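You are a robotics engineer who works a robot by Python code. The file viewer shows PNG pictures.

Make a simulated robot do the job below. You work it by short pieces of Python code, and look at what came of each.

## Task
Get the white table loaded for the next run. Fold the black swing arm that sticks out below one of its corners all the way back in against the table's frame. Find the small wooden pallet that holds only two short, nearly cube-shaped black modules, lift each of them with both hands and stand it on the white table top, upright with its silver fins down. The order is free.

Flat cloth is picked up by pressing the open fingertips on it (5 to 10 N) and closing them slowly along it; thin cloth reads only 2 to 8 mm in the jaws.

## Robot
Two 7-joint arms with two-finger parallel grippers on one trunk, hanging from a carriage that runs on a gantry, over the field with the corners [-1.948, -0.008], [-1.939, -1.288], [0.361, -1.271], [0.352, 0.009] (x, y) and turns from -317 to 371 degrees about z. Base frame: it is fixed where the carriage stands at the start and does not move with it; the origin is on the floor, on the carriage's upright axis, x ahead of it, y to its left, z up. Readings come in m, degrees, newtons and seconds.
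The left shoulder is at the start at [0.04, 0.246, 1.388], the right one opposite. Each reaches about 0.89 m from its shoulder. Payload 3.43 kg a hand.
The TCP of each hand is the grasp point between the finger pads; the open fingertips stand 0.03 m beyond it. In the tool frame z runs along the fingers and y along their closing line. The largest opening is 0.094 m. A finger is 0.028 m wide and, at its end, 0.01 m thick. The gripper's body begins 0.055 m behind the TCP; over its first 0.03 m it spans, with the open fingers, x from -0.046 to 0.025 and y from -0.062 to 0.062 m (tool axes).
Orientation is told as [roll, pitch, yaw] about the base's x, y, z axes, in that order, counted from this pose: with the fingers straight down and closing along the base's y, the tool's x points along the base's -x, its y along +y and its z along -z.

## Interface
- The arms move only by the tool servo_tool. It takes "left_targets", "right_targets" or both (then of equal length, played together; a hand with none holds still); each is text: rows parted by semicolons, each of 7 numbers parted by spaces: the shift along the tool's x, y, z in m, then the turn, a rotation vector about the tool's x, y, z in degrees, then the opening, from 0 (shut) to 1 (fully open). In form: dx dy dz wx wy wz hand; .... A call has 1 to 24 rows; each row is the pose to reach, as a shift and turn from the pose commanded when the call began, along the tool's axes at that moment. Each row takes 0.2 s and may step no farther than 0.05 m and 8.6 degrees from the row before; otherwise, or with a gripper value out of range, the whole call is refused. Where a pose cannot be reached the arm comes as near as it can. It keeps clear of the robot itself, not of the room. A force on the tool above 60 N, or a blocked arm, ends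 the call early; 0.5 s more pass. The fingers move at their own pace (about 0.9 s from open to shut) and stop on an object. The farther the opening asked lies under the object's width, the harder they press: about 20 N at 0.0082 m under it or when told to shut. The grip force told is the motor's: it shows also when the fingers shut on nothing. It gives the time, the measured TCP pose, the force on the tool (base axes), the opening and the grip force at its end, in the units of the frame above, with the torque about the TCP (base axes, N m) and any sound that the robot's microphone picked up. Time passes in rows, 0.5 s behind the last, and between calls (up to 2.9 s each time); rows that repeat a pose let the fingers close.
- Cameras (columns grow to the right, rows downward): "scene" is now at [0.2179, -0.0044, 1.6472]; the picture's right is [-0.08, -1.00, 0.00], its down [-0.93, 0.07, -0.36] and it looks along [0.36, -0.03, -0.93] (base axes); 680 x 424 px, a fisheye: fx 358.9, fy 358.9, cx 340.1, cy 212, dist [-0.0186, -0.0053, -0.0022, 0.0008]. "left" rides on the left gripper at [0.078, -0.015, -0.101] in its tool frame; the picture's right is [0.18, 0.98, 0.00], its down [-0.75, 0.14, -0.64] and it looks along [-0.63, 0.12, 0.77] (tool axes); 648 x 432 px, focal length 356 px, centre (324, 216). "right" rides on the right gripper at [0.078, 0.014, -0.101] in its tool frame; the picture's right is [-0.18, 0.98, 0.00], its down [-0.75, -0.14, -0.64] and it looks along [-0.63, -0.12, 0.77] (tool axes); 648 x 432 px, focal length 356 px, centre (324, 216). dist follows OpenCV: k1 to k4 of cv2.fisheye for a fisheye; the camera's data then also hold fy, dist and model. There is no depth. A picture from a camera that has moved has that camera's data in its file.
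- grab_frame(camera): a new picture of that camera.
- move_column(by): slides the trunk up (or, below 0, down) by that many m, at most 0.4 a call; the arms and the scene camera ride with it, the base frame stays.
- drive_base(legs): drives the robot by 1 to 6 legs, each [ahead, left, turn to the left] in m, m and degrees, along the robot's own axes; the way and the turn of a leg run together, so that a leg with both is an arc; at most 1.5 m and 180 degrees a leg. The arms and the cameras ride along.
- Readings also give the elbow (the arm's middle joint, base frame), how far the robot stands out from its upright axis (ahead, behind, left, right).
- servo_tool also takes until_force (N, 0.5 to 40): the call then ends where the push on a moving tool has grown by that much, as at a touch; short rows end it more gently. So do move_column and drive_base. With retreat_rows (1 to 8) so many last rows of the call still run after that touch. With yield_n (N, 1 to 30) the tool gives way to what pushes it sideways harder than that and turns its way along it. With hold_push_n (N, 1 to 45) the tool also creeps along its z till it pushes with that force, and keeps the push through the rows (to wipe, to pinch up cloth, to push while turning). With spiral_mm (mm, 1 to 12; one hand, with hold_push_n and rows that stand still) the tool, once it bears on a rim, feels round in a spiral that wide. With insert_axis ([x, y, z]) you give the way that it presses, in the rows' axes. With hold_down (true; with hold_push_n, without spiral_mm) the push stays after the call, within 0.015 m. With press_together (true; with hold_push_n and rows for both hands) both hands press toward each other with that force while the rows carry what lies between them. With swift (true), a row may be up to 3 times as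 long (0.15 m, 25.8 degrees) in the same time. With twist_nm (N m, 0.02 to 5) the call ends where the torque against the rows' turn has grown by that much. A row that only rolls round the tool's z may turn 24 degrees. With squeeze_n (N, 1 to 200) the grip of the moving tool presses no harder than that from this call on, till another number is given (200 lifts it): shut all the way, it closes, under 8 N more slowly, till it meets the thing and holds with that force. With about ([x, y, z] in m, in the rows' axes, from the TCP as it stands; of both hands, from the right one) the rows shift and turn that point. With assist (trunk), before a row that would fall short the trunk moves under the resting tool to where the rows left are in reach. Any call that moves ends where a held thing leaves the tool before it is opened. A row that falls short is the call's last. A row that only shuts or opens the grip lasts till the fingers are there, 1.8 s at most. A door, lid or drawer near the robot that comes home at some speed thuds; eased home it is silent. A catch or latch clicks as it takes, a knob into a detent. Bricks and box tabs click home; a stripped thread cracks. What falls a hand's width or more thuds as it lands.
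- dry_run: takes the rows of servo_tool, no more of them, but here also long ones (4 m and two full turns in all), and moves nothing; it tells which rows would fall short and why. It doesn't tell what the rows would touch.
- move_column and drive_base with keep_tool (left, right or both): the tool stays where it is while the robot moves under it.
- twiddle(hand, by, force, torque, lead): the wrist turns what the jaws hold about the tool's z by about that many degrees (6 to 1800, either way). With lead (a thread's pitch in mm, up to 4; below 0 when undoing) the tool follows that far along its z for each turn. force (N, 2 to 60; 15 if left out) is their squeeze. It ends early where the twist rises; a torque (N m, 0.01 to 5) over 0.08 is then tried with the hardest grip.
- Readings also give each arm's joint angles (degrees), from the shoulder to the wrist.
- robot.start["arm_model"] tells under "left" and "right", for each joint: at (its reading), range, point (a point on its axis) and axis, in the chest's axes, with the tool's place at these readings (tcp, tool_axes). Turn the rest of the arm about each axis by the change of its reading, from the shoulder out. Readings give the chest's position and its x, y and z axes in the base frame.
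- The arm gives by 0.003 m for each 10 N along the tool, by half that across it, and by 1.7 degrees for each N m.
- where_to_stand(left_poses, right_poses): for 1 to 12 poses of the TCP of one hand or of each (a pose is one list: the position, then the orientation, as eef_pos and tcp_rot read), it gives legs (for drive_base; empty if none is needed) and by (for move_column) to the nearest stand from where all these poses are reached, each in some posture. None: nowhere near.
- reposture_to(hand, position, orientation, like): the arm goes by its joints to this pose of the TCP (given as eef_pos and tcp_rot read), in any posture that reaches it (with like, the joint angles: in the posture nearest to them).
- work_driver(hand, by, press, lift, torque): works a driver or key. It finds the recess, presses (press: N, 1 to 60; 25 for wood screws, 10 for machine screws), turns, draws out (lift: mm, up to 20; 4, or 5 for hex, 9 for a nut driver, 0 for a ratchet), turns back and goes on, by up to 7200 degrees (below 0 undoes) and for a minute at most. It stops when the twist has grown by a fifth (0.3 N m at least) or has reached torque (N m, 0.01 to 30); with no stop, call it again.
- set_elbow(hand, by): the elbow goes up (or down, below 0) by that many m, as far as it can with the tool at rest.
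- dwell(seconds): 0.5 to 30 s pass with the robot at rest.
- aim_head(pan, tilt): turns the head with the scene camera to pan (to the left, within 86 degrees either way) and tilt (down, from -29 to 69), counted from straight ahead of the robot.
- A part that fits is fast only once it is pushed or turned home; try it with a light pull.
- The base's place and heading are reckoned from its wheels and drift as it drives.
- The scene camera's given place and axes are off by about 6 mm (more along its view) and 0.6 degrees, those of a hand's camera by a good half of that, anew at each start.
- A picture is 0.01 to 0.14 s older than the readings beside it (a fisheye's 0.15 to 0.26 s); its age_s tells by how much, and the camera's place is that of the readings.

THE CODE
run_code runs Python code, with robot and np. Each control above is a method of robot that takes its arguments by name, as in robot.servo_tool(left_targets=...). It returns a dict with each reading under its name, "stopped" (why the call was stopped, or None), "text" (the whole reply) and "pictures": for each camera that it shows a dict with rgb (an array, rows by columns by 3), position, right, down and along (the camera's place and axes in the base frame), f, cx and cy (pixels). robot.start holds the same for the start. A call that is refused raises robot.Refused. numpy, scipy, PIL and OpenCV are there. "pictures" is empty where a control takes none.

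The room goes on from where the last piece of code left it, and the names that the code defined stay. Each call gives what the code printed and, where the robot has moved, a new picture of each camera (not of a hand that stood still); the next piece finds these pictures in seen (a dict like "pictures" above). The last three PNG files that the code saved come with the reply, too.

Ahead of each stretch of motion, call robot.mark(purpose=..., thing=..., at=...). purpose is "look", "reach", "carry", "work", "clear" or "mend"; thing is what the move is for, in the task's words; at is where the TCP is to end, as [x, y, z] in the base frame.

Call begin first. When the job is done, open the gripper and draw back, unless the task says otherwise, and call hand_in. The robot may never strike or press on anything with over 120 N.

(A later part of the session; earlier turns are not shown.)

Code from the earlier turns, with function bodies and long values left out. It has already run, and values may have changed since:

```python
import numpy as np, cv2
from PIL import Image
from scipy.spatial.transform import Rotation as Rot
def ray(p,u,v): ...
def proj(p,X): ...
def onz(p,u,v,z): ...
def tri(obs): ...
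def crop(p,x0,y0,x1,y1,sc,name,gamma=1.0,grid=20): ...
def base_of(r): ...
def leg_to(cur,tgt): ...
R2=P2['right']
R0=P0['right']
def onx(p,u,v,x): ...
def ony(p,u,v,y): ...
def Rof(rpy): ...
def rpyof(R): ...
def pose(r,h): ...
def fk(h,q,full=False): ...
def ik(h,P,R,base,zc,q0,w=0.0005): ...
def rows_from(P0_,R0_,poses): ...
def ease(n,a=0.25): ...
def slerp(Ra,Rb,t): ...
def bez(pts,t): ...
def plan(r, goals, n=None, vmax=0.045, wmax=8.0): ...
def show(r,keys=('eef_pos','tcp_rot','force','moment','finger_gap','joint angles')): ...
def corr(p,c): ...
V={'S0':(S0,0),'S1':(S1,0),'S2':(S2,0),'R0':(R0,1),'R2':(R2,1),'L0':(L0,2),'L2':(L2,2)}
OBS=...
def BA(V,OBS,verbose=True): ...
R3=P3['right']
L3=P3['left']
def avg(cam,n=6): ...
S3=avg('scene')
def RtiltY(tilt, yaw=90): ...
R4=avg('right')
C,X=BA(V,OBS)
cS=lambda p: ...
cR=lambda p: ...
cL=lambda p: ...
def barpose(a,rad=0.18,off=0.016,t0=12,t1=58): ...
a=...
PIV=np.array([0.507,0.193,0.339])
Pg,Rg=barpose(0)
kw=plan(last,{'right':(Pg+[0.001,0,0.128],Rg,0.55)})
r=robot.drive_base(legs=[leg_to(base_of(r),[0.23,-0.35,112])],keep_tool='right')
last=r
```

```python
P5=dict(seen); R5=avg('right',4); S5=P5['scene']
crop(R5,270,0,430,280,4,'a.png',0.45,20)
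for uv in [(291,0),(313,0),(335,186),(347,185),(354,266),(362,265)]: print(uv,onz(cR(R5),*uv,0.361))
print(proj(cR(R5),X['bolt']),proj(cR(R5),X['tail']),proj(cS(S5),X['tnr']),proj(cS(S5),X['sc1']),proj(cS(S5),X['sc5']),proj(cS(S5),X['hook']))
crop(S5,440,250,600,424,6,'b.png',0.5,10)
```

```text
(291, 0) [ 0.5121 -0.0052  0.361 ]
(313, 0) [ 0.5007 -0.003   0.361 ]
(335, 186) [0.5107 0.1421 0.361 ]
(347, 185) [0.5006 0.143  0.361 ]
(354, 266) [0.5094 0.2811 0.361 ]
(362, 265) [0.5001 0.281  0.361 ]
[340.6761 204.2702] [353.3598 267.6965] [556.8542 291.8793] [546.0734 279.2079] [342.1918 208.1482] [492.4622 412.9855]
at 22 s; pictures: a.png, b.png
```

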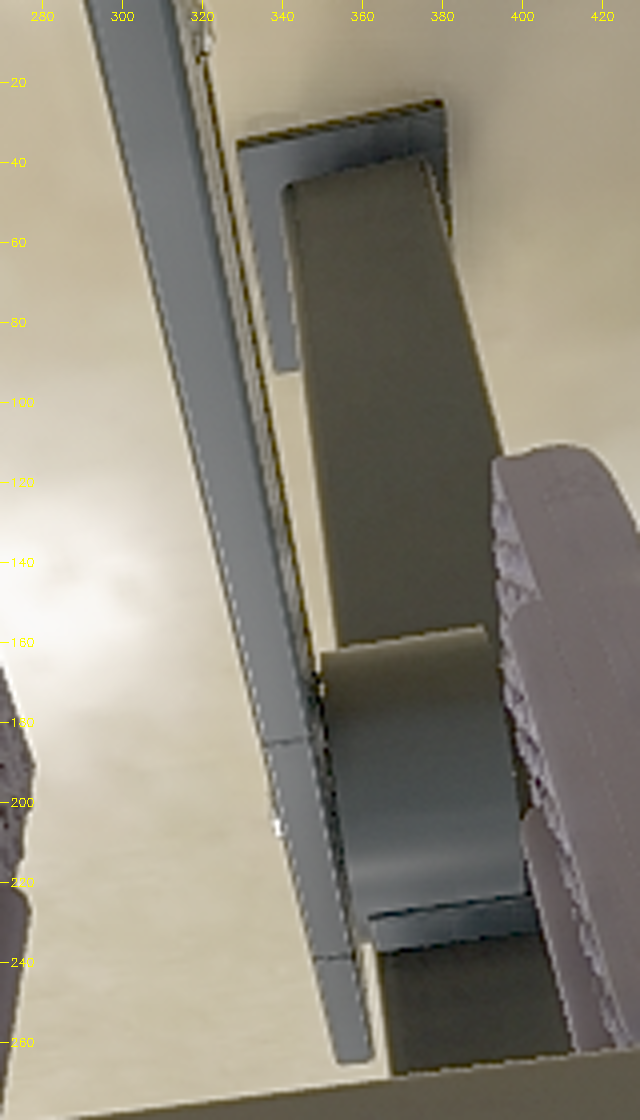

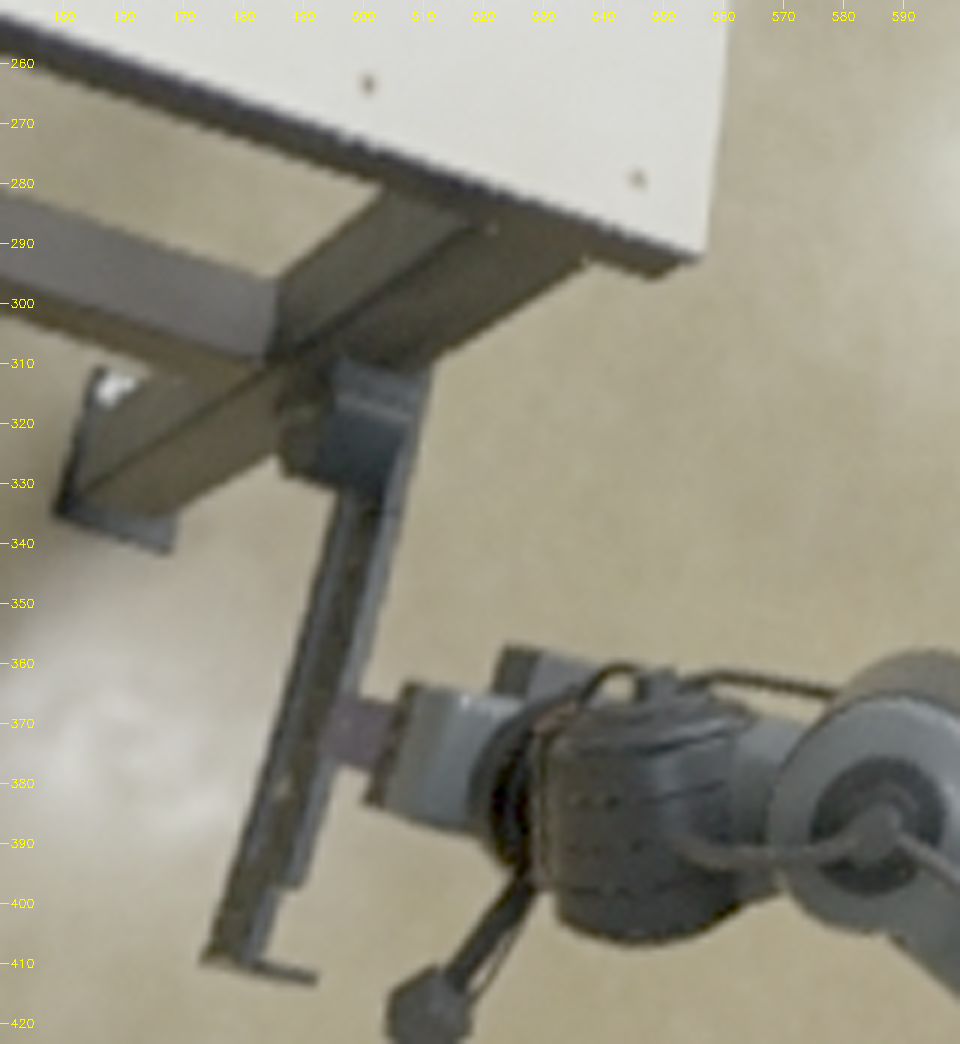

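```python
print('leg front',onz(cR(R5),340,46,0.006),onz(cR(R5),377,39.5,0.006))
robot.mark(purpose="reach",thing="black swing arm",at=[0.505,0.015,0.366])
r=robot.move_column(by=-0.118); last=r; show(r)
assert r['stopped'] is None
Pa,Ra=pose(r,'right')
robot.mark(purpose="work",thing="black swing arm",at=[0.506,0.167,0.175])
Pc=Pa.copy(); Pc[0]=0.506
r=robot.servo_tool(right_targets=rows_from(Pa,Ra,[(Pc,Ra,0)])); last=r; show(r)
PIV=np.array([0.505,0.193,0.339]); AX=np.array([np.cos(0.008),np.sin(0.008),0])
c0=Pc+0.018*Ra[:,2]; Rg0=Ra.copy()
def arc(a):
    c=PIV+Rot.from_rotvec(AX*np.radians(a)).apply(c0-PIV)
    R=Rot.from_rotvec(AX*np.radians(a*0.55)).as_matrix()@Rg0
    return c-0.018*R[:,2],R,0
if r['stopped'] is None and 0.004<r['right_finger_gap']<0.025:
    r=robot.servo_tool(right_targets=rows_from(Pc,Ra,[arc(a) for a in (2,4,6,8,10,12)]),until_force=18); last=r; show(r)
```

```text
leg front [0.493  0.2043 0.006 ] [0.4342 0.2051 0.006 ]
left eef_pos=[-0.3494, -0.0148, 0.4069] tcp_rot=[0.0, 0.0, 112.1] force=[0.7, 0.1, 0.7] moment=[-0.01, -0.01, 0.03] finger_gap=0.0942 joint angles=[20.9, 6.6, 18.2, 77.7, -3.1, -99.6, -16.3]
right eef_pos=[0.5038, 0.0172, 0.3658] tcp_rot=[-0.1, -12.3, 90.7] force=[0.1, 0.2, -0.8] moment=[-0.05, 0.0, -0.01] finger_gap=0.0523 joint angles=[-39.8, 64.6, -3.2, 123.5, -45.3, -46.7, 115.0]
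base [0.2325, -0.3482, 111.9] chest [0.2308, -0.3505, 0.8706] travel [-0.023, 0.758] stopped None
left eef_pos=[-0.3458, -0.0141, 0.4067] tcp_rot=[-0.1, 0.0, 112.1] force=[0.6, -0.5, 0.1] moment=[-0.01, -0.01, 0.0] finger_gap=0.0942 joint angles=[20.9, 6.6, 18.2, 77.7, -3.1, -99.5, -16.3]
right eef_pos=[0.5104, 0.0158, 0.3656] tcp_rot=[-0.4, -12.1, 90.9] force=[6.6, -0.9, -0.9] moment=[-0.01, 0.0, 0.04] finger_gap=0.0161 joint angles=[-40.8, 65.1, -2.6, 123.3, -44.6, -46.2, 114.4]
base [0.2326, -0.3482, 111.9] chest [0.2317, -0.3501, 0.8709] travel [-0.023, 0.758] stopped None
   right joints allow a turn about the tool's z of : [120.0, -290.0]
left eef_pos=[-0.3459, -0.0143, 0.4066] tcp_rot=[-0.1, 0.0, 112.1] force=[0.1, 0.1, -0.3] moment=[-0.01, 0.01, -0.02] finger_gap=0.0942 joint angles=[20.9, 6.6, 18.2, 77.7, -3.1, -99.6, -16.3]
right eef_pos=[0.5112, 0.0157, 0.3651] tcp_rot=[-0.7, -12.9, 91.1] force=[6.3, -0.6, 0.5] moment=[-0.03, -0.07, 0.05] finger_gap=0.0166 joint angles=[-41.5, 64.9, -2.6, 123.5, -42.7, -47.1, 112.7]
base [0.2325, -0.3482, 111.9] chest [0.2316, -0.3502, 0.8708] travel [-0.024, 0.757] stopped stopped in row 2 (right hand): the force on the tool changed by as much as was asked; the commanded pose now lies on the row's line, as far along as the tool got
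   right joints allow a turn about the tool's z of : [120.0, -290.0]
   stopped in row 2 (right hand) : the force on the tool changed by as much as was asked; the commanded pose now lies on the row's line, as far along as the tool got
at 26 s; pictures: scene, right, left
```

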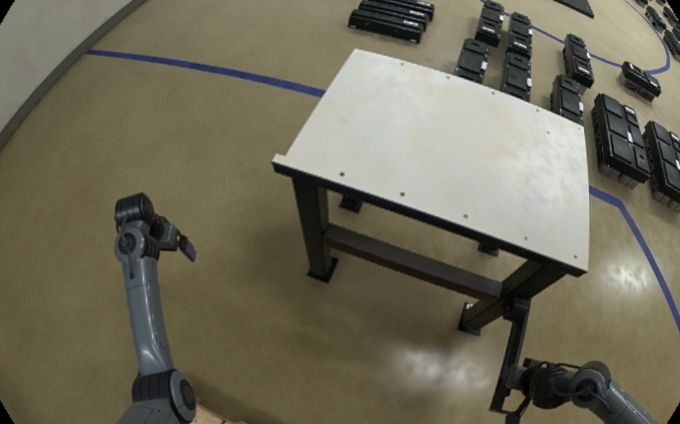

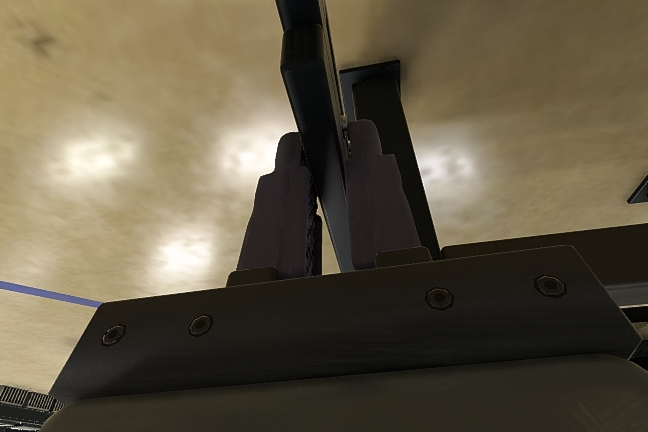

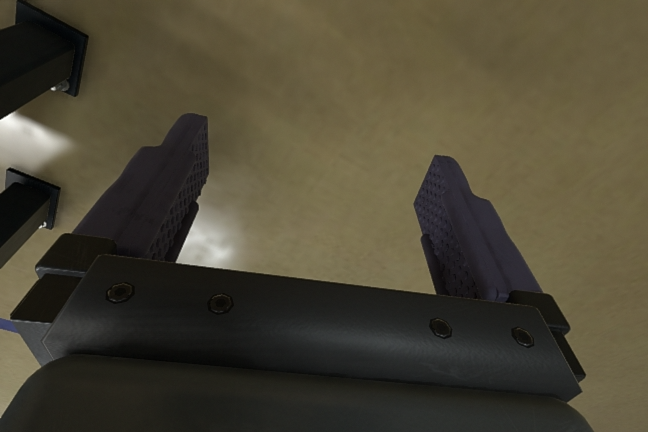

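```python
Pa,Ra=pose(last,'right')
c0=Pa+0.018*Ra[:,2]; Rg0=Ra.copy()
def arc(a):
    c=PIV+Rot.from_rotvec(AX*np.radians(a)).apply(c0-PIV)+np.array([0.002,0,0])*min(1,abs(a)/4)
    R=Rot.from_rotvec(AX*np.radians(a*0.38)).as_matrix()@Rg0
    return c-0.018*R[:,2],R,0
ps=[arc(-a) for a in (2,4,7,10,14,18,22,26,30,34,37,40)]
rows=rows_from(Pa,Ra,ps)
d=robot.dry_run(right_targets=rows)['text']; print(d, ps[-1][0])
if d.startswith('every row'):
    robot.mark(purpose="work",thing="black swing arm",at=[float(x) for x in ps[-1][0]])
    r=robot.servo_tool(right_targets=rows,until_force=20); last=r; show(r)
```

```text
every row is in reach [0.5128 0.0665 0.4749]
left eef_pos=[-0.3481, -0.0131, 0.406] tcp_rot=[-0.1, 0.0, 112.1] force=[0.0, -0.2, -1.1] moment=[0.03, -0.01, 0.0] finger_gap=0.0942 joint angles=[20.9, 6.6, 18.2, 77.6, -3.1, -99.4, -16.3]
right eef_pos=[0.5106, 0.0163, 0.3676] tcp_rot=[0.0, -12.9, 90.5] force=[3.3, -3.6, 11.7] moment=[-0.12, 0.24, 0.0] finger_gap=0.0118 joint angles=[-42.8, 65.4, -1.2, 123.9, -42.9, -46.2, 113.8]
base [0.2325, -0.3482, 111.9] chest [0.2317, -0.3489, 0.8708] travel [-0.023, 0.758] stopped stopped in row 2 (right hand): the force on the tool changed by as much as was asked; the commanded pose now lies on the row's line, as far along as the tool got
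   right joints allow a turn about the tool's z of : [120.0, -290.0]
   stopped in row 2 (right hand) : the force on the tool changed by as much as was asked; the commanded pose now lies on the row's line, as far along as the tool got
at 27 s; pictures: scene, right
```

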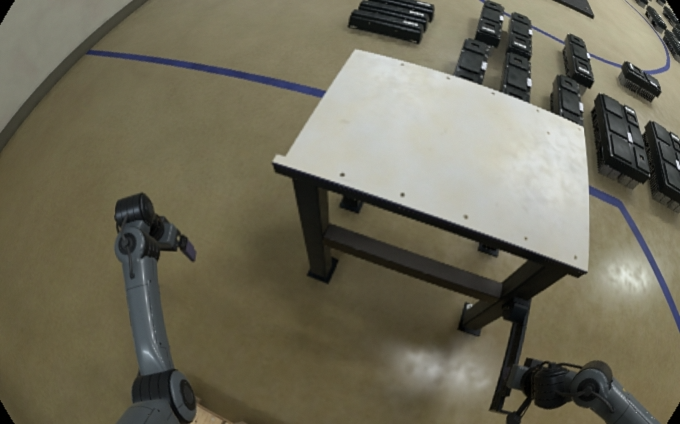

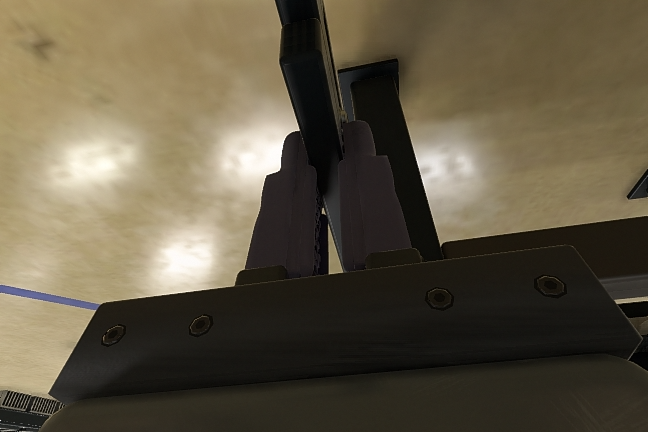

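```python
R7=avg('right',6); S7=avg('scene',6)
print(last['text'])
print(proj(cR(R7),[0.5128,-0.034,0.3642]),proj(cR(R7),X['foot1']),proj(cR(R7),X['foot1b']))
print(proj(cR(R5),X['foot1']),proj(cR(R5),X['foot1b']))
print(proj(cS(S7),X['tnr']),proj(cS(S7),X['sc1']),proj(cS(S7),X['hook']),proj(cS(S7),[0.5128,-0.034,0.3642]))
crop(R7,240,0,440,280,4,'a.png',0.4,20)
crop(S7,440,250,600,424,6,'b.png',0.45,10)
```

```text
clock: 27.2
left_eef_pos: [-0.3481, -0.0131, 0.406]
left_tcp_rot: [-0.1, 0.0, 112.1]
left_force: [0.0, -0.2, -1.1]
left_moment: [0.03, -0.01, 0.0]
left_finger_gap: 0.0942
left_grip_force: 0.1
left_joint angles: [20.9, 6.6, 18.2, 77.6, -3.1, -99.4, -16.3]
left_elbow: [-0.1113, -0.2894, 0.5685]
right_eef_pos: [0.5106, 0.0163, 0.3676]
right_tcp_rot: [0.0, -12.9, 90.5]
right_force: [3.3, -3.6, 11.7]
right_moment: [-0.12, 0.24, 0.0]
right_finger_gap: 0.0118
right_grip_force: 20.1
right_joint angles: [-42.8, 65.4, -1.2, 123.9, -42.9, -46.2, 113.8]
right_elbow: [0.7568, -0.1722, 0.7472]
right joints allow a turn about the tool's z of: [120.0, -290.0]
trunk travel left (down, up): [-0.023, 0.758]
robot x, y, heading: [0.2325, -0.3482, 111.9]
stands out: [0.577, 0.11, 0.471, 0.638]
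chest position: [0.2317, -0.3489, 0.8708]
chest axes: [[-0.3767, 0.9263, -0.0002], [-0.9263, -0.3767, -0.0009], [-0.0009, -0.0002, 1.0]]
head pan, tilt: [-0.1, 59.9]
stopped in row 2 (right hand): the force on the tool changed by as much as was asked; the commanded pose now lies on the row's line, as far along as the tool got
[279.9927  59.4871] [338.1736  72.1219] [396.6735  62.1555]
[328.6001  38.1495] [378.9521  29.2677]
[587.3692 271.9906] [575.18   257.5307] [510.9709 413.8766] [508.7532 397.5386]
at 27 s; pictures: a.png, b.png
```

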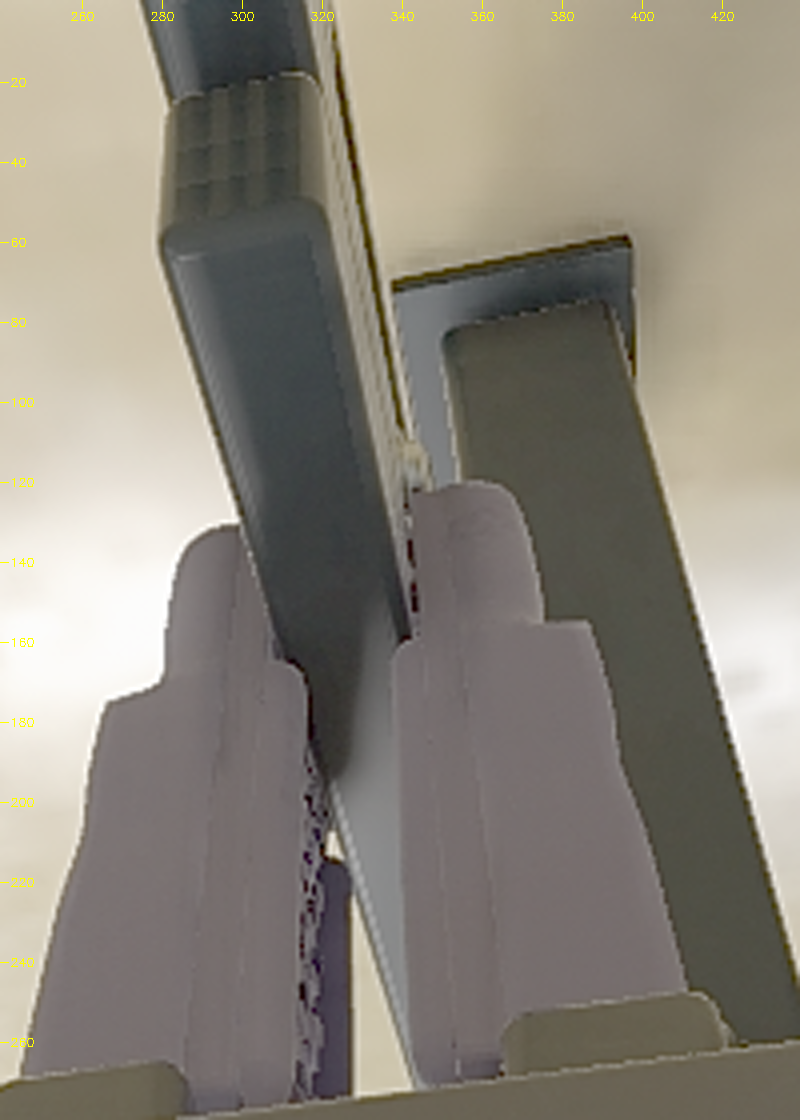

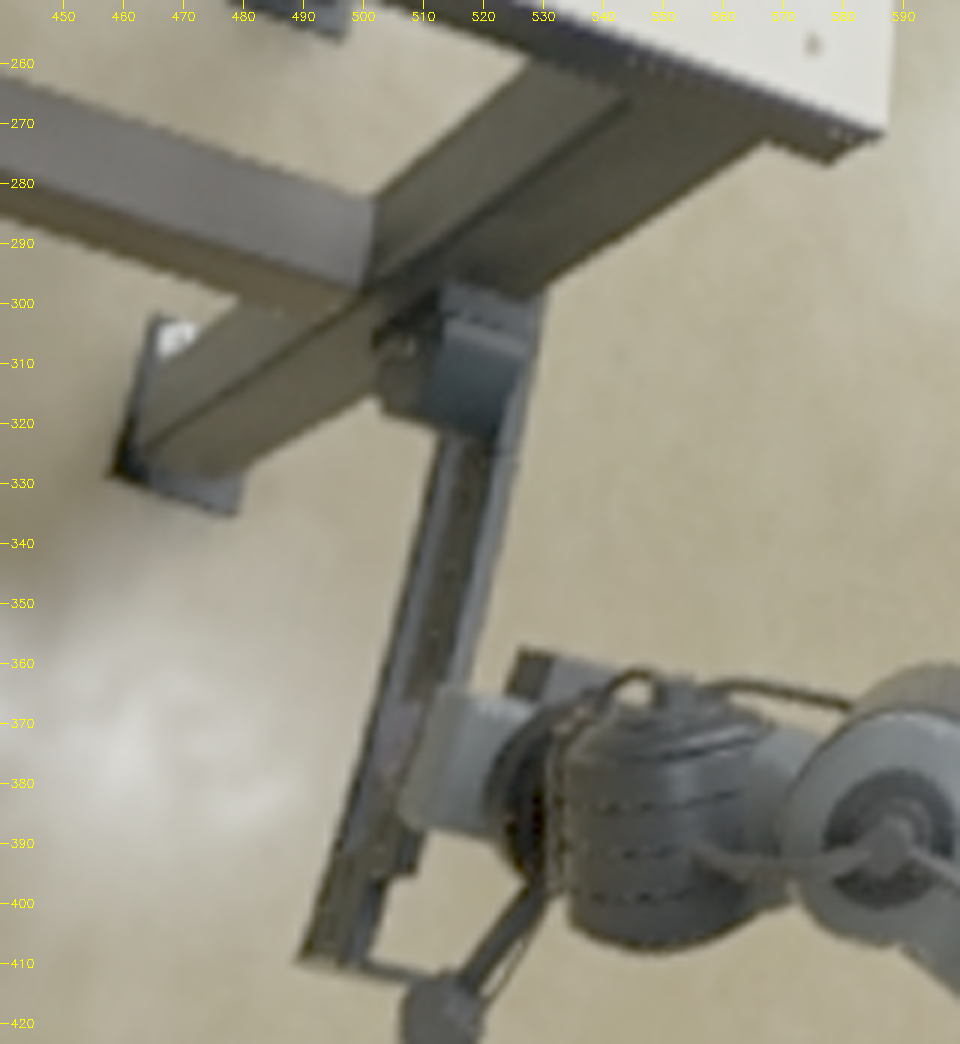

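```python
Pa,Ra=pose(last,'right')
H=np.array([0.49,0.19,0])
def arcz(a):
    Rz=Rot.from_euler('z',a,degrees=True).as_matrix()
    return H+Rz@(Pa-H)+np.array([0,0,0.003]),Rz@Ra,0
ps=[arcz(-a) for a in (2,4,7,10,14,18)]
rows=rows_from(Pa,Ra,ps)
d=robot.dry_run(right_targets=rows)['text']; print(d, ps[-1][0])
if d.startswith('every row'):
    robot.mark(purpose="work",thing="black swing arm",at=[float(x) for x in ps[-1][0]])
    r=robot.servo_tool(right_targets=rows,until_force=18); last=r; show(r)
```

```text
every row is in reach [0.4559 0.0184 0.3706]
left eef_pos=[-0.3441, -0.0146, 0.4059] tcp_rot=[-0.3, 0.2, 112.1] force=[-0.7, 0.0, -0.2] moment=[-0.01, -0.02, 0.02] finger_gap=0.0942 joint angles=[20.9, 6.6, 18.2, 77.7, -3.1, -99.5, -16.3]
right eef_pos=[0.5103, 0.0166, 0.3675] tcp_rot=[-0.7, -12.9, 88.4] force=[11.3, -1.2, 2.2] moment=[0.01, 0.21, 0.63] finger_gap=0.0131 joint angles=[-40.5, 63.8, -2.3, 123.9, -45.4, -48.3, 116.6]
base [0.2324, -0.3482, 111.9] chest [0.2344, -0.3481, 0.8709] travel [-0.024, 0.757] stopped stopped in row 3 (right hand): the force on the tool changed by as much as was asked; the commanded pose now lies on the row's line, as far along as the tool got
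   right joints allow a turn about the tool's z of : [120.0, -300.0]
   stopped in row 3 (right hand) : the force on the tool changed by as much as was asked; the commanded pose now lies on the row's line, as far along as the tool got
at 29 s; pictures: scene, left
```

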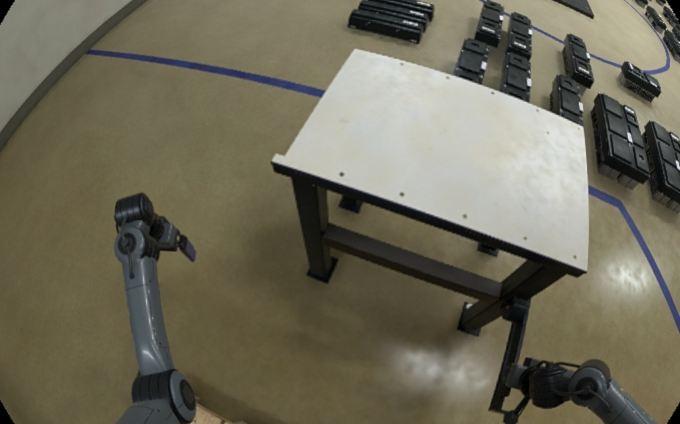

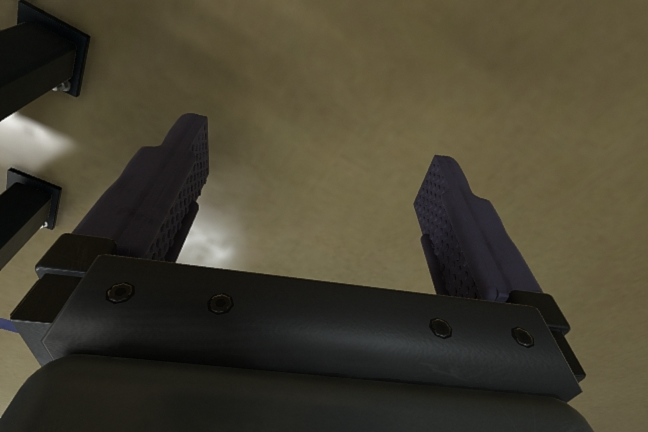

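```python
Pm,Rm=pose(last,'right')
Pcmd=Pm+np.array([-0.0075,0,-0.0005]); Rcmd=Rof([0,-13.1,87.6])
Rg0=Rof([0,-12.9,90.5]); c0=Pm+0.018*Rg0[:,2]
def arc(a):
    c=PIV+Rot.from_rotvec(AX*np.radians(a)).apply(c0-PIV)
    R=Rot.from_rotvec(AX*np.radians(a*0.38)).as_matrix()@Rg0
    return c-0.018*R[:,2],R,0
ps=[arc(-a) for a in (0,2,4,7,10,14,18,22,26,30,34,37,40)]
rows=rows_from(Pcmd,Rcmd,ps)
robot.mark(purpose="work",thing="black swing arm",at=[float(x) for x in ps[-1][0]])
r=robot.servo_tool(right_targets=rows,until_force=34); last=r; show(r)
```

```text
left eef_pos=[-0.3496, -0.0142, 0.4058] tcp_rot=[0.0, 0.2, 112.2] force=[-0.1, -0.8, 0.7] moment=[0.01, -0.01, 0.01] finger_gap=0.0942 joint angles=[20.9, 6.6, 18.2, 77.6, -3.1, -99.5, -16.3]
right eef_pos=[0.5073, 0.0273, 0.418] tcp_rot=[-0.6, -6.2, 89.7] force=[0.0, -0.4, 0.2] moment=[-0.03, -0.01, 0.01] finger_gap=0.0 joint angles=[-32.5, 71.4, 0.8, 127.2, -67.7, -37.1, 136.4]
base [0.2325, -0.3483, 111.9] chest [0.231, -0.3498, 0.8713] travel [-0.024, 0.757] stopped stopped in row 7 (right hand): the held thing left the tool; the commanded pose is now the measured one
   right joints allow a turn about the tool's z of : [40.0, -310.0]
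   heard : click
   stopped in row 7 (right hand) : the held thing left the tool; the commanded pose is now the measured one
at 32 s; pictures: scene, right, left
```

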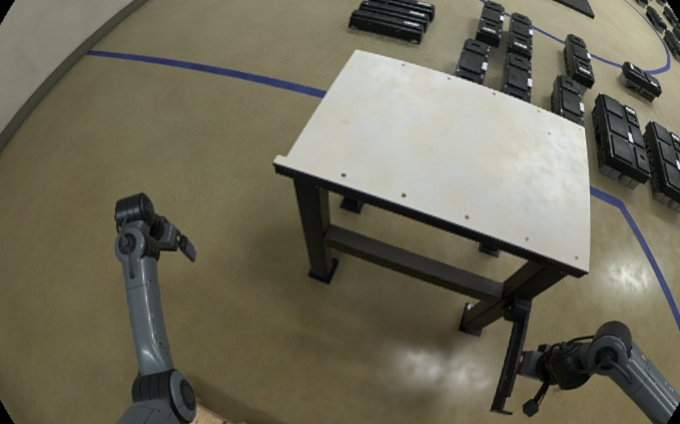

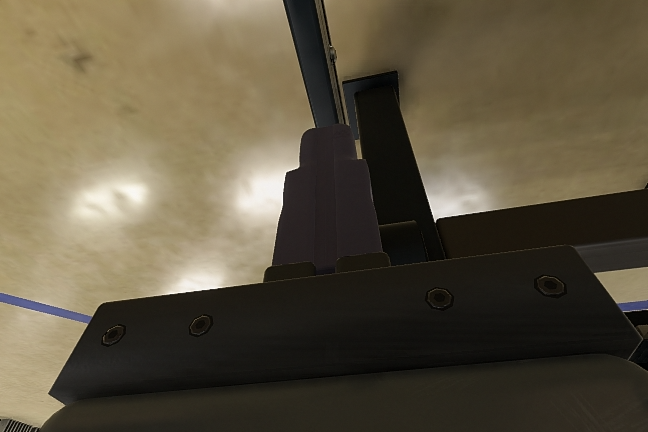

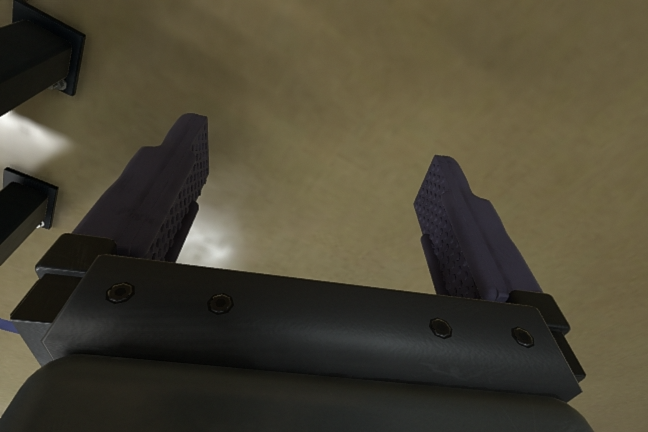

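```python
R8=avg('right',6); S8=avg('scene',8)
print(proj(cS(S8),X['tnr']),proj(cS(S8),X['sc1']),proj(cS(S8),X['hook']),proj(cS(S8),[0.5128,-0.034,0.3642]))
for a in (-3,-1,0,1,3):
    print(a,proj(cS(S8),PIV+Rot.from_rotvec(AX*np.radians(a)).apply(X['hook']-PIV)))
print('small bolt',onx(cR(R5),321,10,0.497),onx(cR(R7),343,113,0.497),onx(cR(R8),333,53,0.497))
crop(R8,240,0,440,280,4,'a.png',0.4,20)
crop(S8,440,250,600,424,6,'b.png',0.45,10)
```

```text
[588.199  271.2845] [576.0168 256.8295] [511.8146 413.3238] [509.6129 396.9669]
-3 [514.3608 413.3452]
-1 [512.6462 413.3633]
0 [511.8146 413.3238]
1 [511.0004 413.2526]
3 [509.424  413.0173]
small bolt [ 0.497  -0.0015  0.3713] [ 0.497  -0.0683  0.4352] [ 0.497  -0.0157  0.4036]
at 32 s; pictures: a.png, b.png
```

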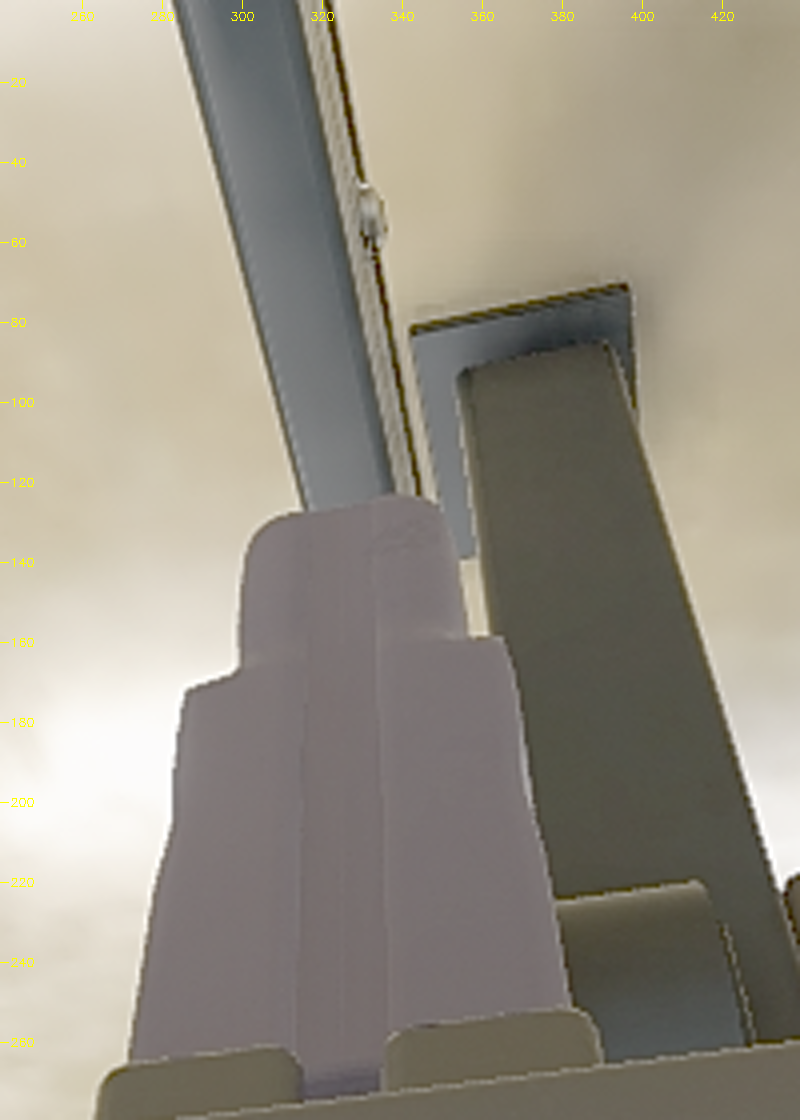

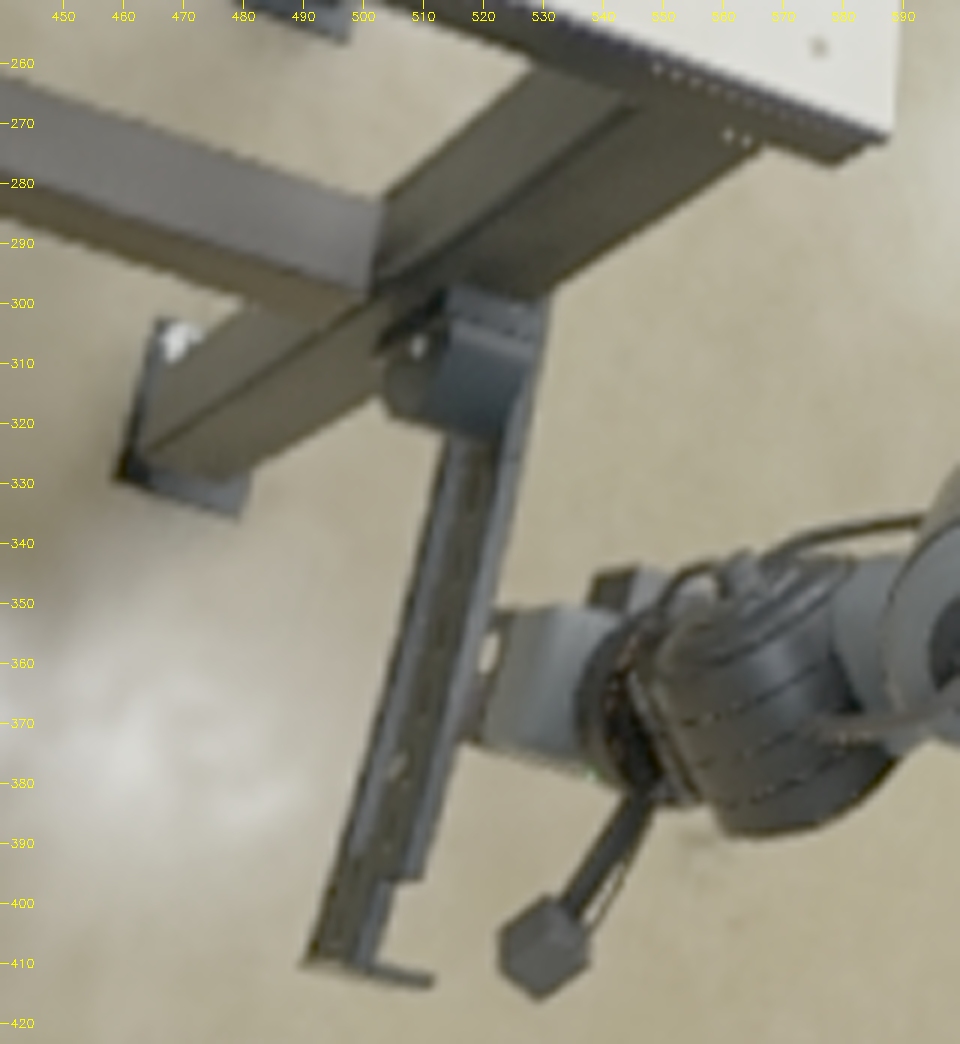

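```python
from scipy.interpolate import CubicSpline, PchipInterpolator
def spline_path(pts,n,a=0.2):
    pts=np.array(pts,float); d=np.r_[0,np.cumsum(np.linalg.norm(np.diff(pts[:,:3],axis=0),axis=1))]; d/=d[-1]
    return PchipInterpolator(d,pts)(ease(n,a))
Pa,Ra=pose(last,'right'); e0=Pa+0.03*Ra[:,2]
XB=0.5095
W=spline_path([[*e0,6.2],[XB,-0.06,0.402,36],[XB,-0.115,0.36,60],[XB,-0.118,0.285,84],[XB,-0.085,0.257,88],[XB,-0.032,0.257,88]],16)
ps=[]
for w in W:
    R=RtiltY(w[3],90.3); ps.append((w[:3]-0.03*R[:,2],R,0))
print(np.diff(W[:,3]).max())
rows=rows_from(Pa,Ra,ps)
d=robot.dry_run(right_targets=rows)['text']; print(d)
q=np.array(last['right_joint angles']); b=base_of(last)
Rp=RtiltY(88,90.3)
def peg(a):
    c=np.array([XB-0.002,PIV[1],PIV[2]])+Rot.from_rotvec(-AX*np.radians(a)).apply([0.002,-0.225,-0.053])
    return c+0.014*Rp[:,0]-0.03*Rp[:,2],Rp,0
for P,R,_ in ps[1::2]+[peg(a) for a in (0,20,40,60,80,95)]:
    q,e,ea=ik('right',P,R,b,0.871,q)
    el=Rot.from_euler('z',b[2],degrees=True).apply(fk('right',q,True)[2][3])+[b[0],b[1],0.871]
    print(P,q.round(0),round(e,4),round(ea,1),el.round(2))
```

```text
9.052932903115469
every row is in reach
[ 0.5084 -0.0004  0.4252] [-52.  62.  16. 135. -58. -48. 124.] 0.0001 0.0 [ 0.77 -0.2   0.76]
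[ 0.5094 -0.054   0.4282] [-63.  -1.  25. 141. -22. -49.  35.] 0.0002 0.1 [ 0.56 -0.49  0.69]
[ 0.5096 -0.1071  0.4145] [-63. -20.  31. 131. -24. -20.  15.] 0.0379 3.1 [ 0.46 -0.51  0.7 ]
[ 0.5096 -0.1418  0.37  ] [-63. -20.  25. 109. -15.  20.   4.] 0.0374 2.5 [ 0.45 -0.51  0.7 ]
[ 0.5097 -0.1472  0.3105] [-56. -19.  24.  89. -13.  48.  -1.] 0.0 0.0 [ 0.45 -0.49  0.67]
[ 0.5097 -0.1308  0.2643] [-44. -13.  25.  70. -11.  63.  -2.] 0.0 0.0 [ 0.47 -0.44  0.61]
[ 0.5097 -0.0861  0.258 ] [-40. -11.  25.  69. -10.  60.  -1.] 0.0 0.0 [ 0.47 -0.42  0.59]
[ 0.5097 -0.062   0.258 ] [-38. -11.  26.  69. -10.  57.  -1.] 0.0 0.0 [ 0.47 -0.41  0.59]
[ 0.5097 -0.0625  0.2731] [-40. -12.  26.  74. -10.  55.  -1.] 0.0 0.0 [ 0.47 -0.42  0.6 ]
[ 0.5097 -0.067   0.3532] [-51. -18.  26.  95. -12.  46.   1.] 0.0 0.0 [ 0.45 -0.47  0.64]
[ 0.5095 -0.0439  0.4301] [-58. -20.  24. 113. -10.  36.   4.] 0.0 0.0 [ 0.45 -0.5   0.68]
[0.5091 0.0041 0.4944] [-58. -20.  25. 125.  -9.  23.   7.] 0.0 0.0 [ 0.45 -0.5   0.67]
[0.5086 0.0713 0.5384] [-50. -16.  27. 131.  -8.   9.   9.] 0.0 0.0 [ 0.46 -0.47  0.64]
[0.5081 0.1293 0.5548] [-40. -11.  28. 130.  -7.  -0.  10.] 0.0 0.0 [ 0.47 -0.42  0.6 ]
at 32 s; pictures: scene
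```

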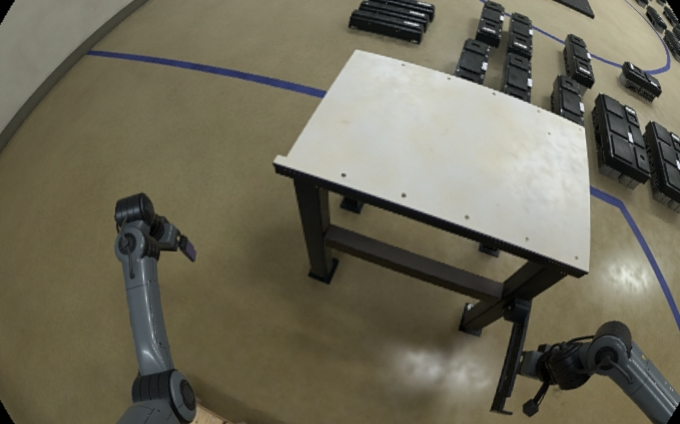

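```python
W=spline_path([[*e0,6.2,89.7],[XB,-0.06,0.396,26,98],[XB,-0.112,0.355,46,104],[XB,-0.115,0.285,72,105],[XB,-0.085,0.257,86,105],[XB,-0.032,0.257,88,105]],17)
ps=[]
for w in W:
    R=RtiltY(w[3],w[4]); ps.append((w[:3]-0.03*R[:,2],R,0))
st=max(np.degrees(Rot.from_matrix(a[1].T@b_[1]).magnitude()) for a,b_ in zip(ps[:-1],ps[1:])); print(st)
if st>8.4:
    W=spline_path([[*e0,6.2,89.7],[XB,-0.06,0.396,26,98],[XB,-0.112,0.355,46,104],[XB,-0.115,0.285,72,105],[XB,-0.085,0.257,86,105],[XB,-0.032,0.257,88,105]],20)
    ps=[(w[:3]-0.03*RtiltY(w[3],w[4])[:,2],RtiltY(w[3],w[4]),0) for w in W]
rows=rows_from(Pa,Ra,ps)
Rp=RtiltY(88,105)
q=np.array(last['right_joint angles']); worst=0
for P,R,_ in ps[1::2]+[peg(a) for a in (0,20,40,60,80,95)]:
    q,e,ea=ik('right',P,R,b,0.871,q); worst=max(worst,e)
    print(P,q.round(0),round(e,4))
d=robot.dry_run(right_targets=rows)['text']; print(d)
if d.startswith('every row') and worst<0.012:
    robot.mark(purpose="mend",thing="black swing arm",at=[float(x) for x in ps[-1][0]])
    r=robot.servo_tool(right_targets=rows); last=r; show(r)
```

```text
8.438614644915281
[0.5082 0.0095 0.4211] [-44.  69.   9. 131. -63. -42. 131.] 0.0
[ 0.5096 -0.0284  0.4241] [-63.  54.  20. 138. -45. -51. 104.] 0.0001
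[ 0.5111 -0.0678  0.4233] [-63.   2.  29. 140. -36. -48.  42.] 0.0001
[ 0.5129 -0.1086  0.407 ] [-63. -20.  38. 135. -40. -27.  17.] 0.0082
[ 0.5149 -0.1336  0.3726] [-63. -20.  37. 120. -38.  -4.   5.] 0.0181
[ 0.5162 -0.1398  0.3283] [-60. -20.  36. 104. -37.  20.  -6.] 0.0
[ 0.517  -0.1409  0.2854] [-52. -12.  33.  82. -37.  44. -14.] 0.0
[ 0.5172 -0.1098  0.2589] [-42.  -3.  27.  64. -35.  61. -16.] 0.0
[ 0.5173 -0.0776  0.2581] [-38.  -2.  28.  63. -35.  60. -15.] 0.0
[ 0.5173 -0.061   0.258 ] [-37.  -2.  28.  63. -34.  59. -15.] 0.0
[ 0.5174 -0.0614  0.2731] [-39.  -3.  30.  68. -35.  56. -14.] 0.0
[ 0.5174 -0.066   0.3532] [-49. -11.  35.  91. -36.  46.  -8.] 0.0
[ 0.5172 -0.0429  0.4301] [-54. -17.  38. 109. -36.  37.  -0.] 0.0
[0.5169 0.0052 0.4944] [-52. -18.  41. 122. -34.  26.   8.] 0.0
[0.5163 0.0723 0.5384] [-45. -13.  42. 127. -32.  14.  15.] 0.0
[0.5159 0.1304 0.5548] [-37.  -7.  42. 126. -31.   5.  18.] 0.0
every row is in reach
at 32 s; pictures: scene
```

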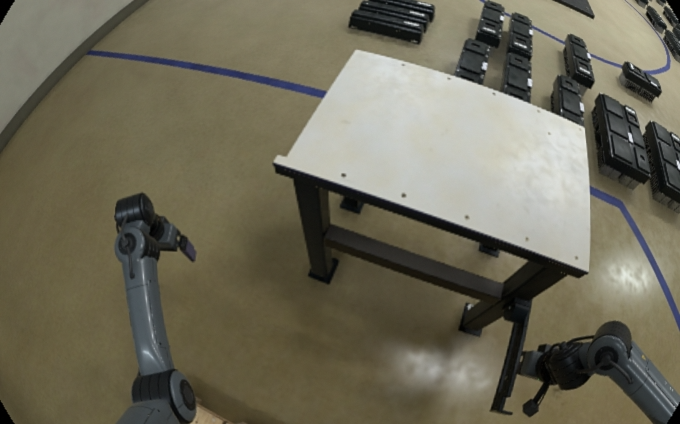

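```python
W=spline_path([[*e0,6.2,89.7],[XB,-0.06,0.394,22,98],[XB,-0.112,0.352,39,105],[XB,-0.115,0.283,63,106],[XB,-0.088,0.256,77,105],[XB,-0.032,0.257,88,105]],18)
ps=[(w[:3]-0.03*RtiltY(w[3],w[4])[:,2],RtiltY(w[3],w[4]),0) for w in W]
st=max(np.degrees(Rot.from_matrix(a[1].T@b_[1]).magnitude()) for a,b_ in zip(ps[:-1],ps[1:])); print(st)
rows=rows_from(Pa,Ra,ps)
d=robot.dry_run(right_targets=rows)['text']; print(d)
if d.startswith('every row'):
    robot.mark(purpose="mend",thing="black swing arm",at=[float(x) for x in ps[-1][0]])
    r=robot.servo_tool(right_targets=rows); last=r; show(r)
```

```text
8.024272994185056
every row is in reach
left eef_pos=[-0.349, -0.014, 0.408] tcp_rot=[0.0, 0.1, 112.2] force=[0.2, -0.7, -0.5] moment=[0.0, 0.03, -0.02] finger_gap=0.0942 joint angles=[20.9, 6.6, 18.2, 77.7, -3.1, -99.5, -16.3]
right eef_pos=[0.5199, -0.0585, 0.2594] tcp_rot=[-4.4, -87.7, 109.3] force=[-0.5, 0.2, -0.1] moment=[-0.01, 0.01, -0.03] finger_gap=0.0 joint angles=[-31.6, 16.4, -27.5, 51.3, 69.3, 47.9, 62.5]
base [0.2325, -0.3482, 111.9] chest [0.2302, -0.3502, 0.8698] travel [-0.024, 0.757] stopped None
   right joints allow a turn about the tool's z of : [220.0, -240.0]
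at 37 s; pictures: scene, right
```

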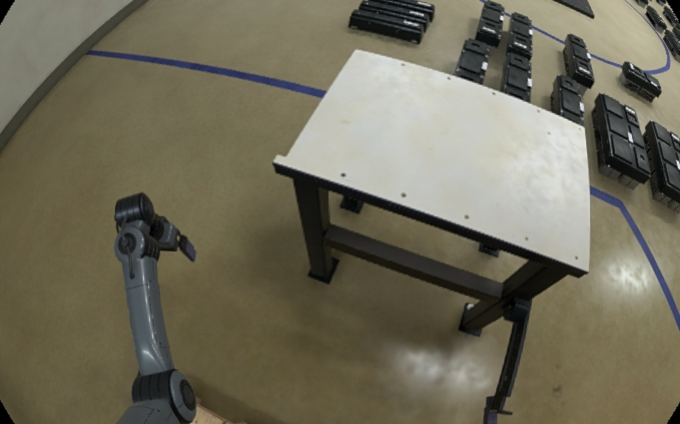

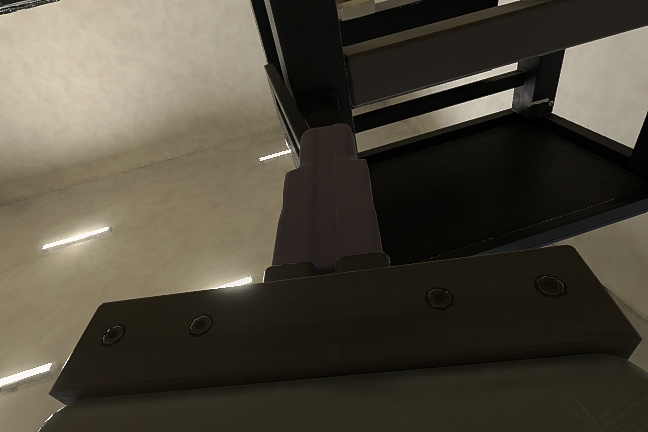

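```python
R9=avg('right',8)
crop(R9,240,30,400,200,6,'a.png',0.36,10)
crop(R9,240,0,648,260,3,'b.png',0.38,20)
Pa,Ra=pose(last,'right')
print('finger tip',Pa+0.03*Ra[:,2],proj(cR(R9),Pa+0.03*Ra[:,2]+0.014*Ra[:,0]))
for y in (0.29,0.1,0.0,-0.03,-0.06):
    print(y,[proj(cR(R9),[x,y,0.286]).round(1) for x in (0.512,0.5)])
rows=rows_from(Pa,Ra,[peg(a) for a in (0,15,30,45,60,75,90,96)])
print(robot.dry_run(right_targets=rows)['text'])
```

```text
finger tip [ 0.5122 -0.0295  0.2582] [316.3452 128.7309]
0.29 [array([262.2,  62.6]), array([272.,  60.])]
0.1 [array([288.8, 117. ]), array([303.9, 112.8])]
0.0 [array([319.7, 180.4]), array([341., 174.])]
-0.03 [array([334.7, 211.1]), array([359. , 203.7])]
-0.06 [array([354.8, 252.2]), array([382.9, 243.2])]
every row is in reach
at 37 s; pictures: scene, a.png, b.png
```

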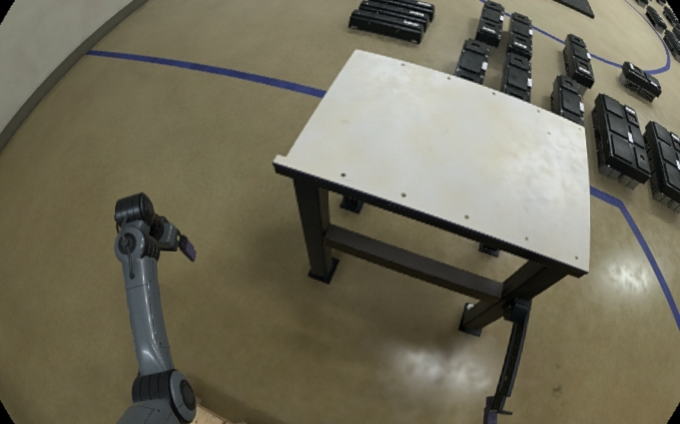

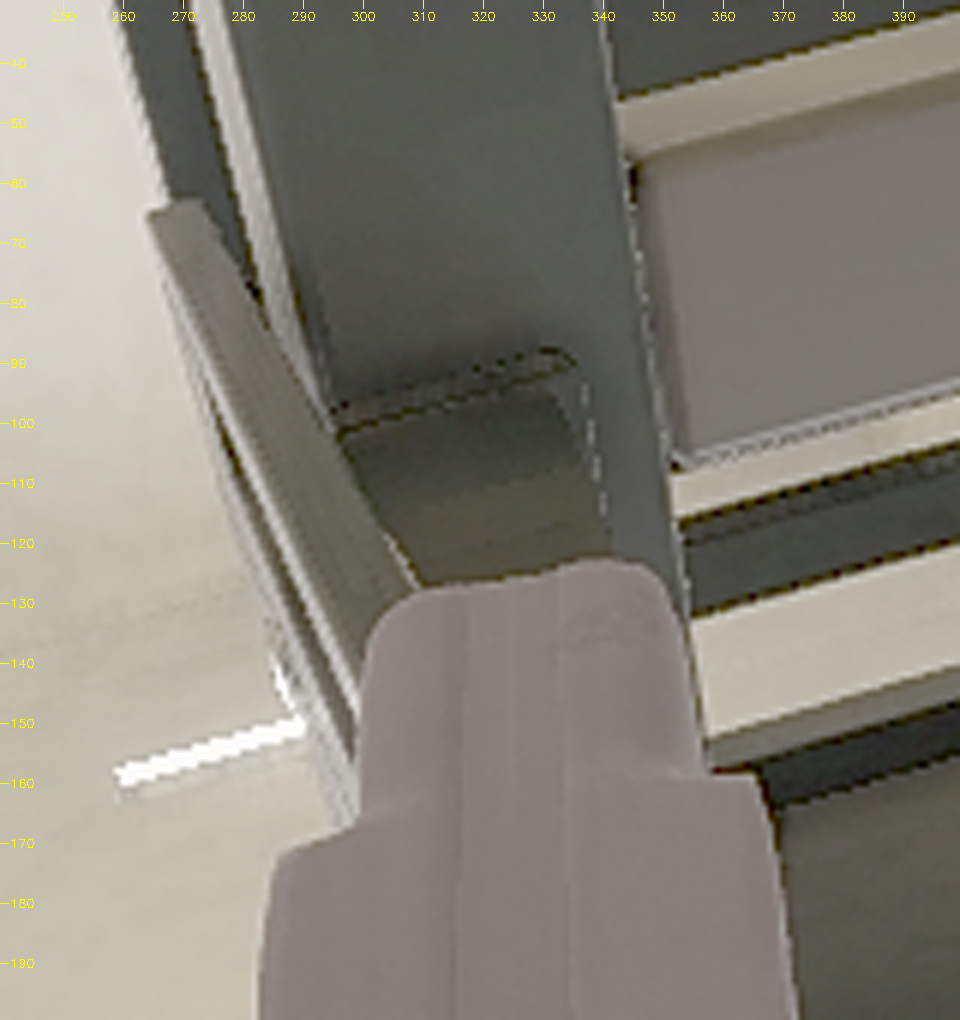

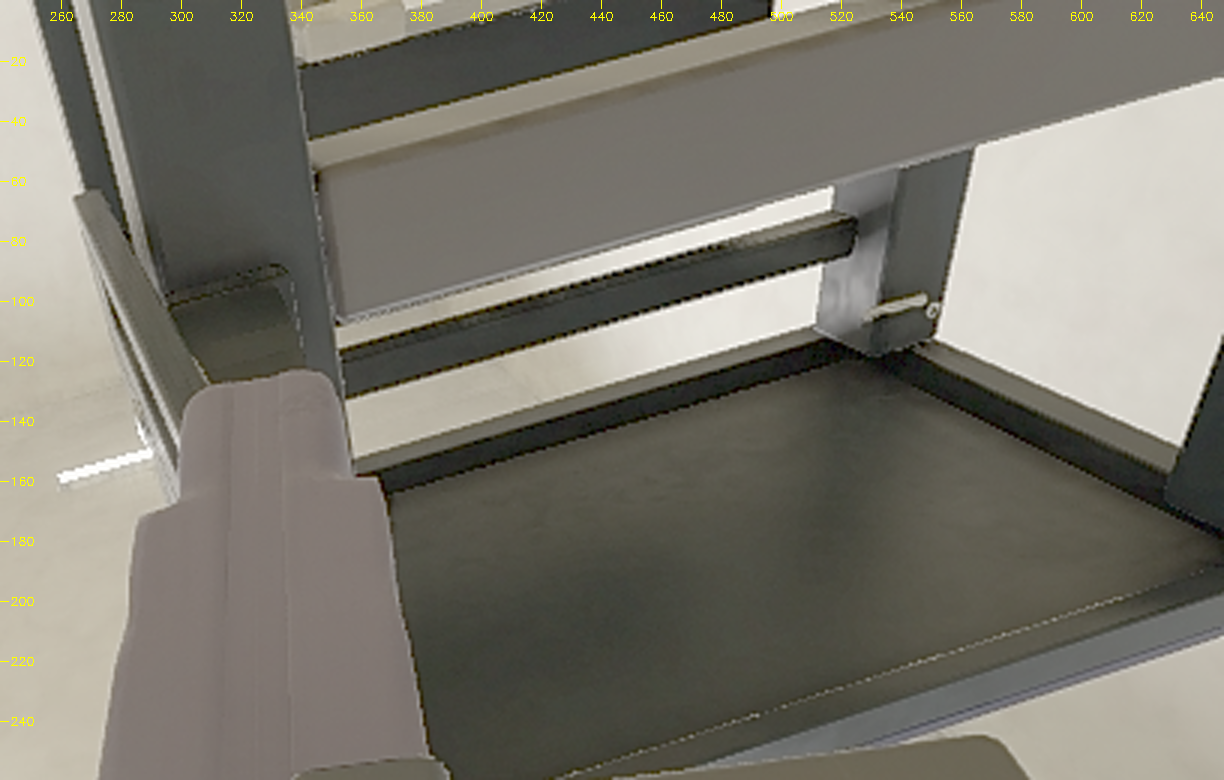

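```python
ps=[peg(a) for a in (-2,0,2,4,6,9,12)]
robot.mark(purpose="work",thing="black swing arm",at=[float(x) for x in peg(90)[0]])
r=robot.servo_tool(right_targets=rows_from(Pa,Ra,ps),until_force=34); last=r; show(r); print(ps[-1][0])
```

```text
left eef_pos=[-0.349, -0.0142, 0.408] tcp_rot=[0.0, 0.1, 112.2] force=[-0.4, 0.2, 0.3] moment=[0.02, -0.02, 0.02] finger_gap=0.0942 joint angles=[20.9, 6.6, 18.2, 77.6, -3.1, -99.5, -16.3]
right eef_pos=[0.517, -0.0677, 0.3159] tcp_rot=[10.0, -87.0, 94.6] force=[1.9, 2.6, -15.6] moment=[-0.48, -0.05, -0.05] finger_gap=0.0 joint angles=[-42.9, 25.7, -31.0, 75.2, 67.6, 38.0, 53.2]
base [0.2325, -0.3482, 111.9] chest [0.2303, -0.3503, 0.8702] travel [-0.024, 0.757] stopped None
   right joints allow a turn about the tool's z of : [190.0, -230.0]
[ 0.5174 -0.0675  0.321 ]
at 40 s; pictures: scene, right
```

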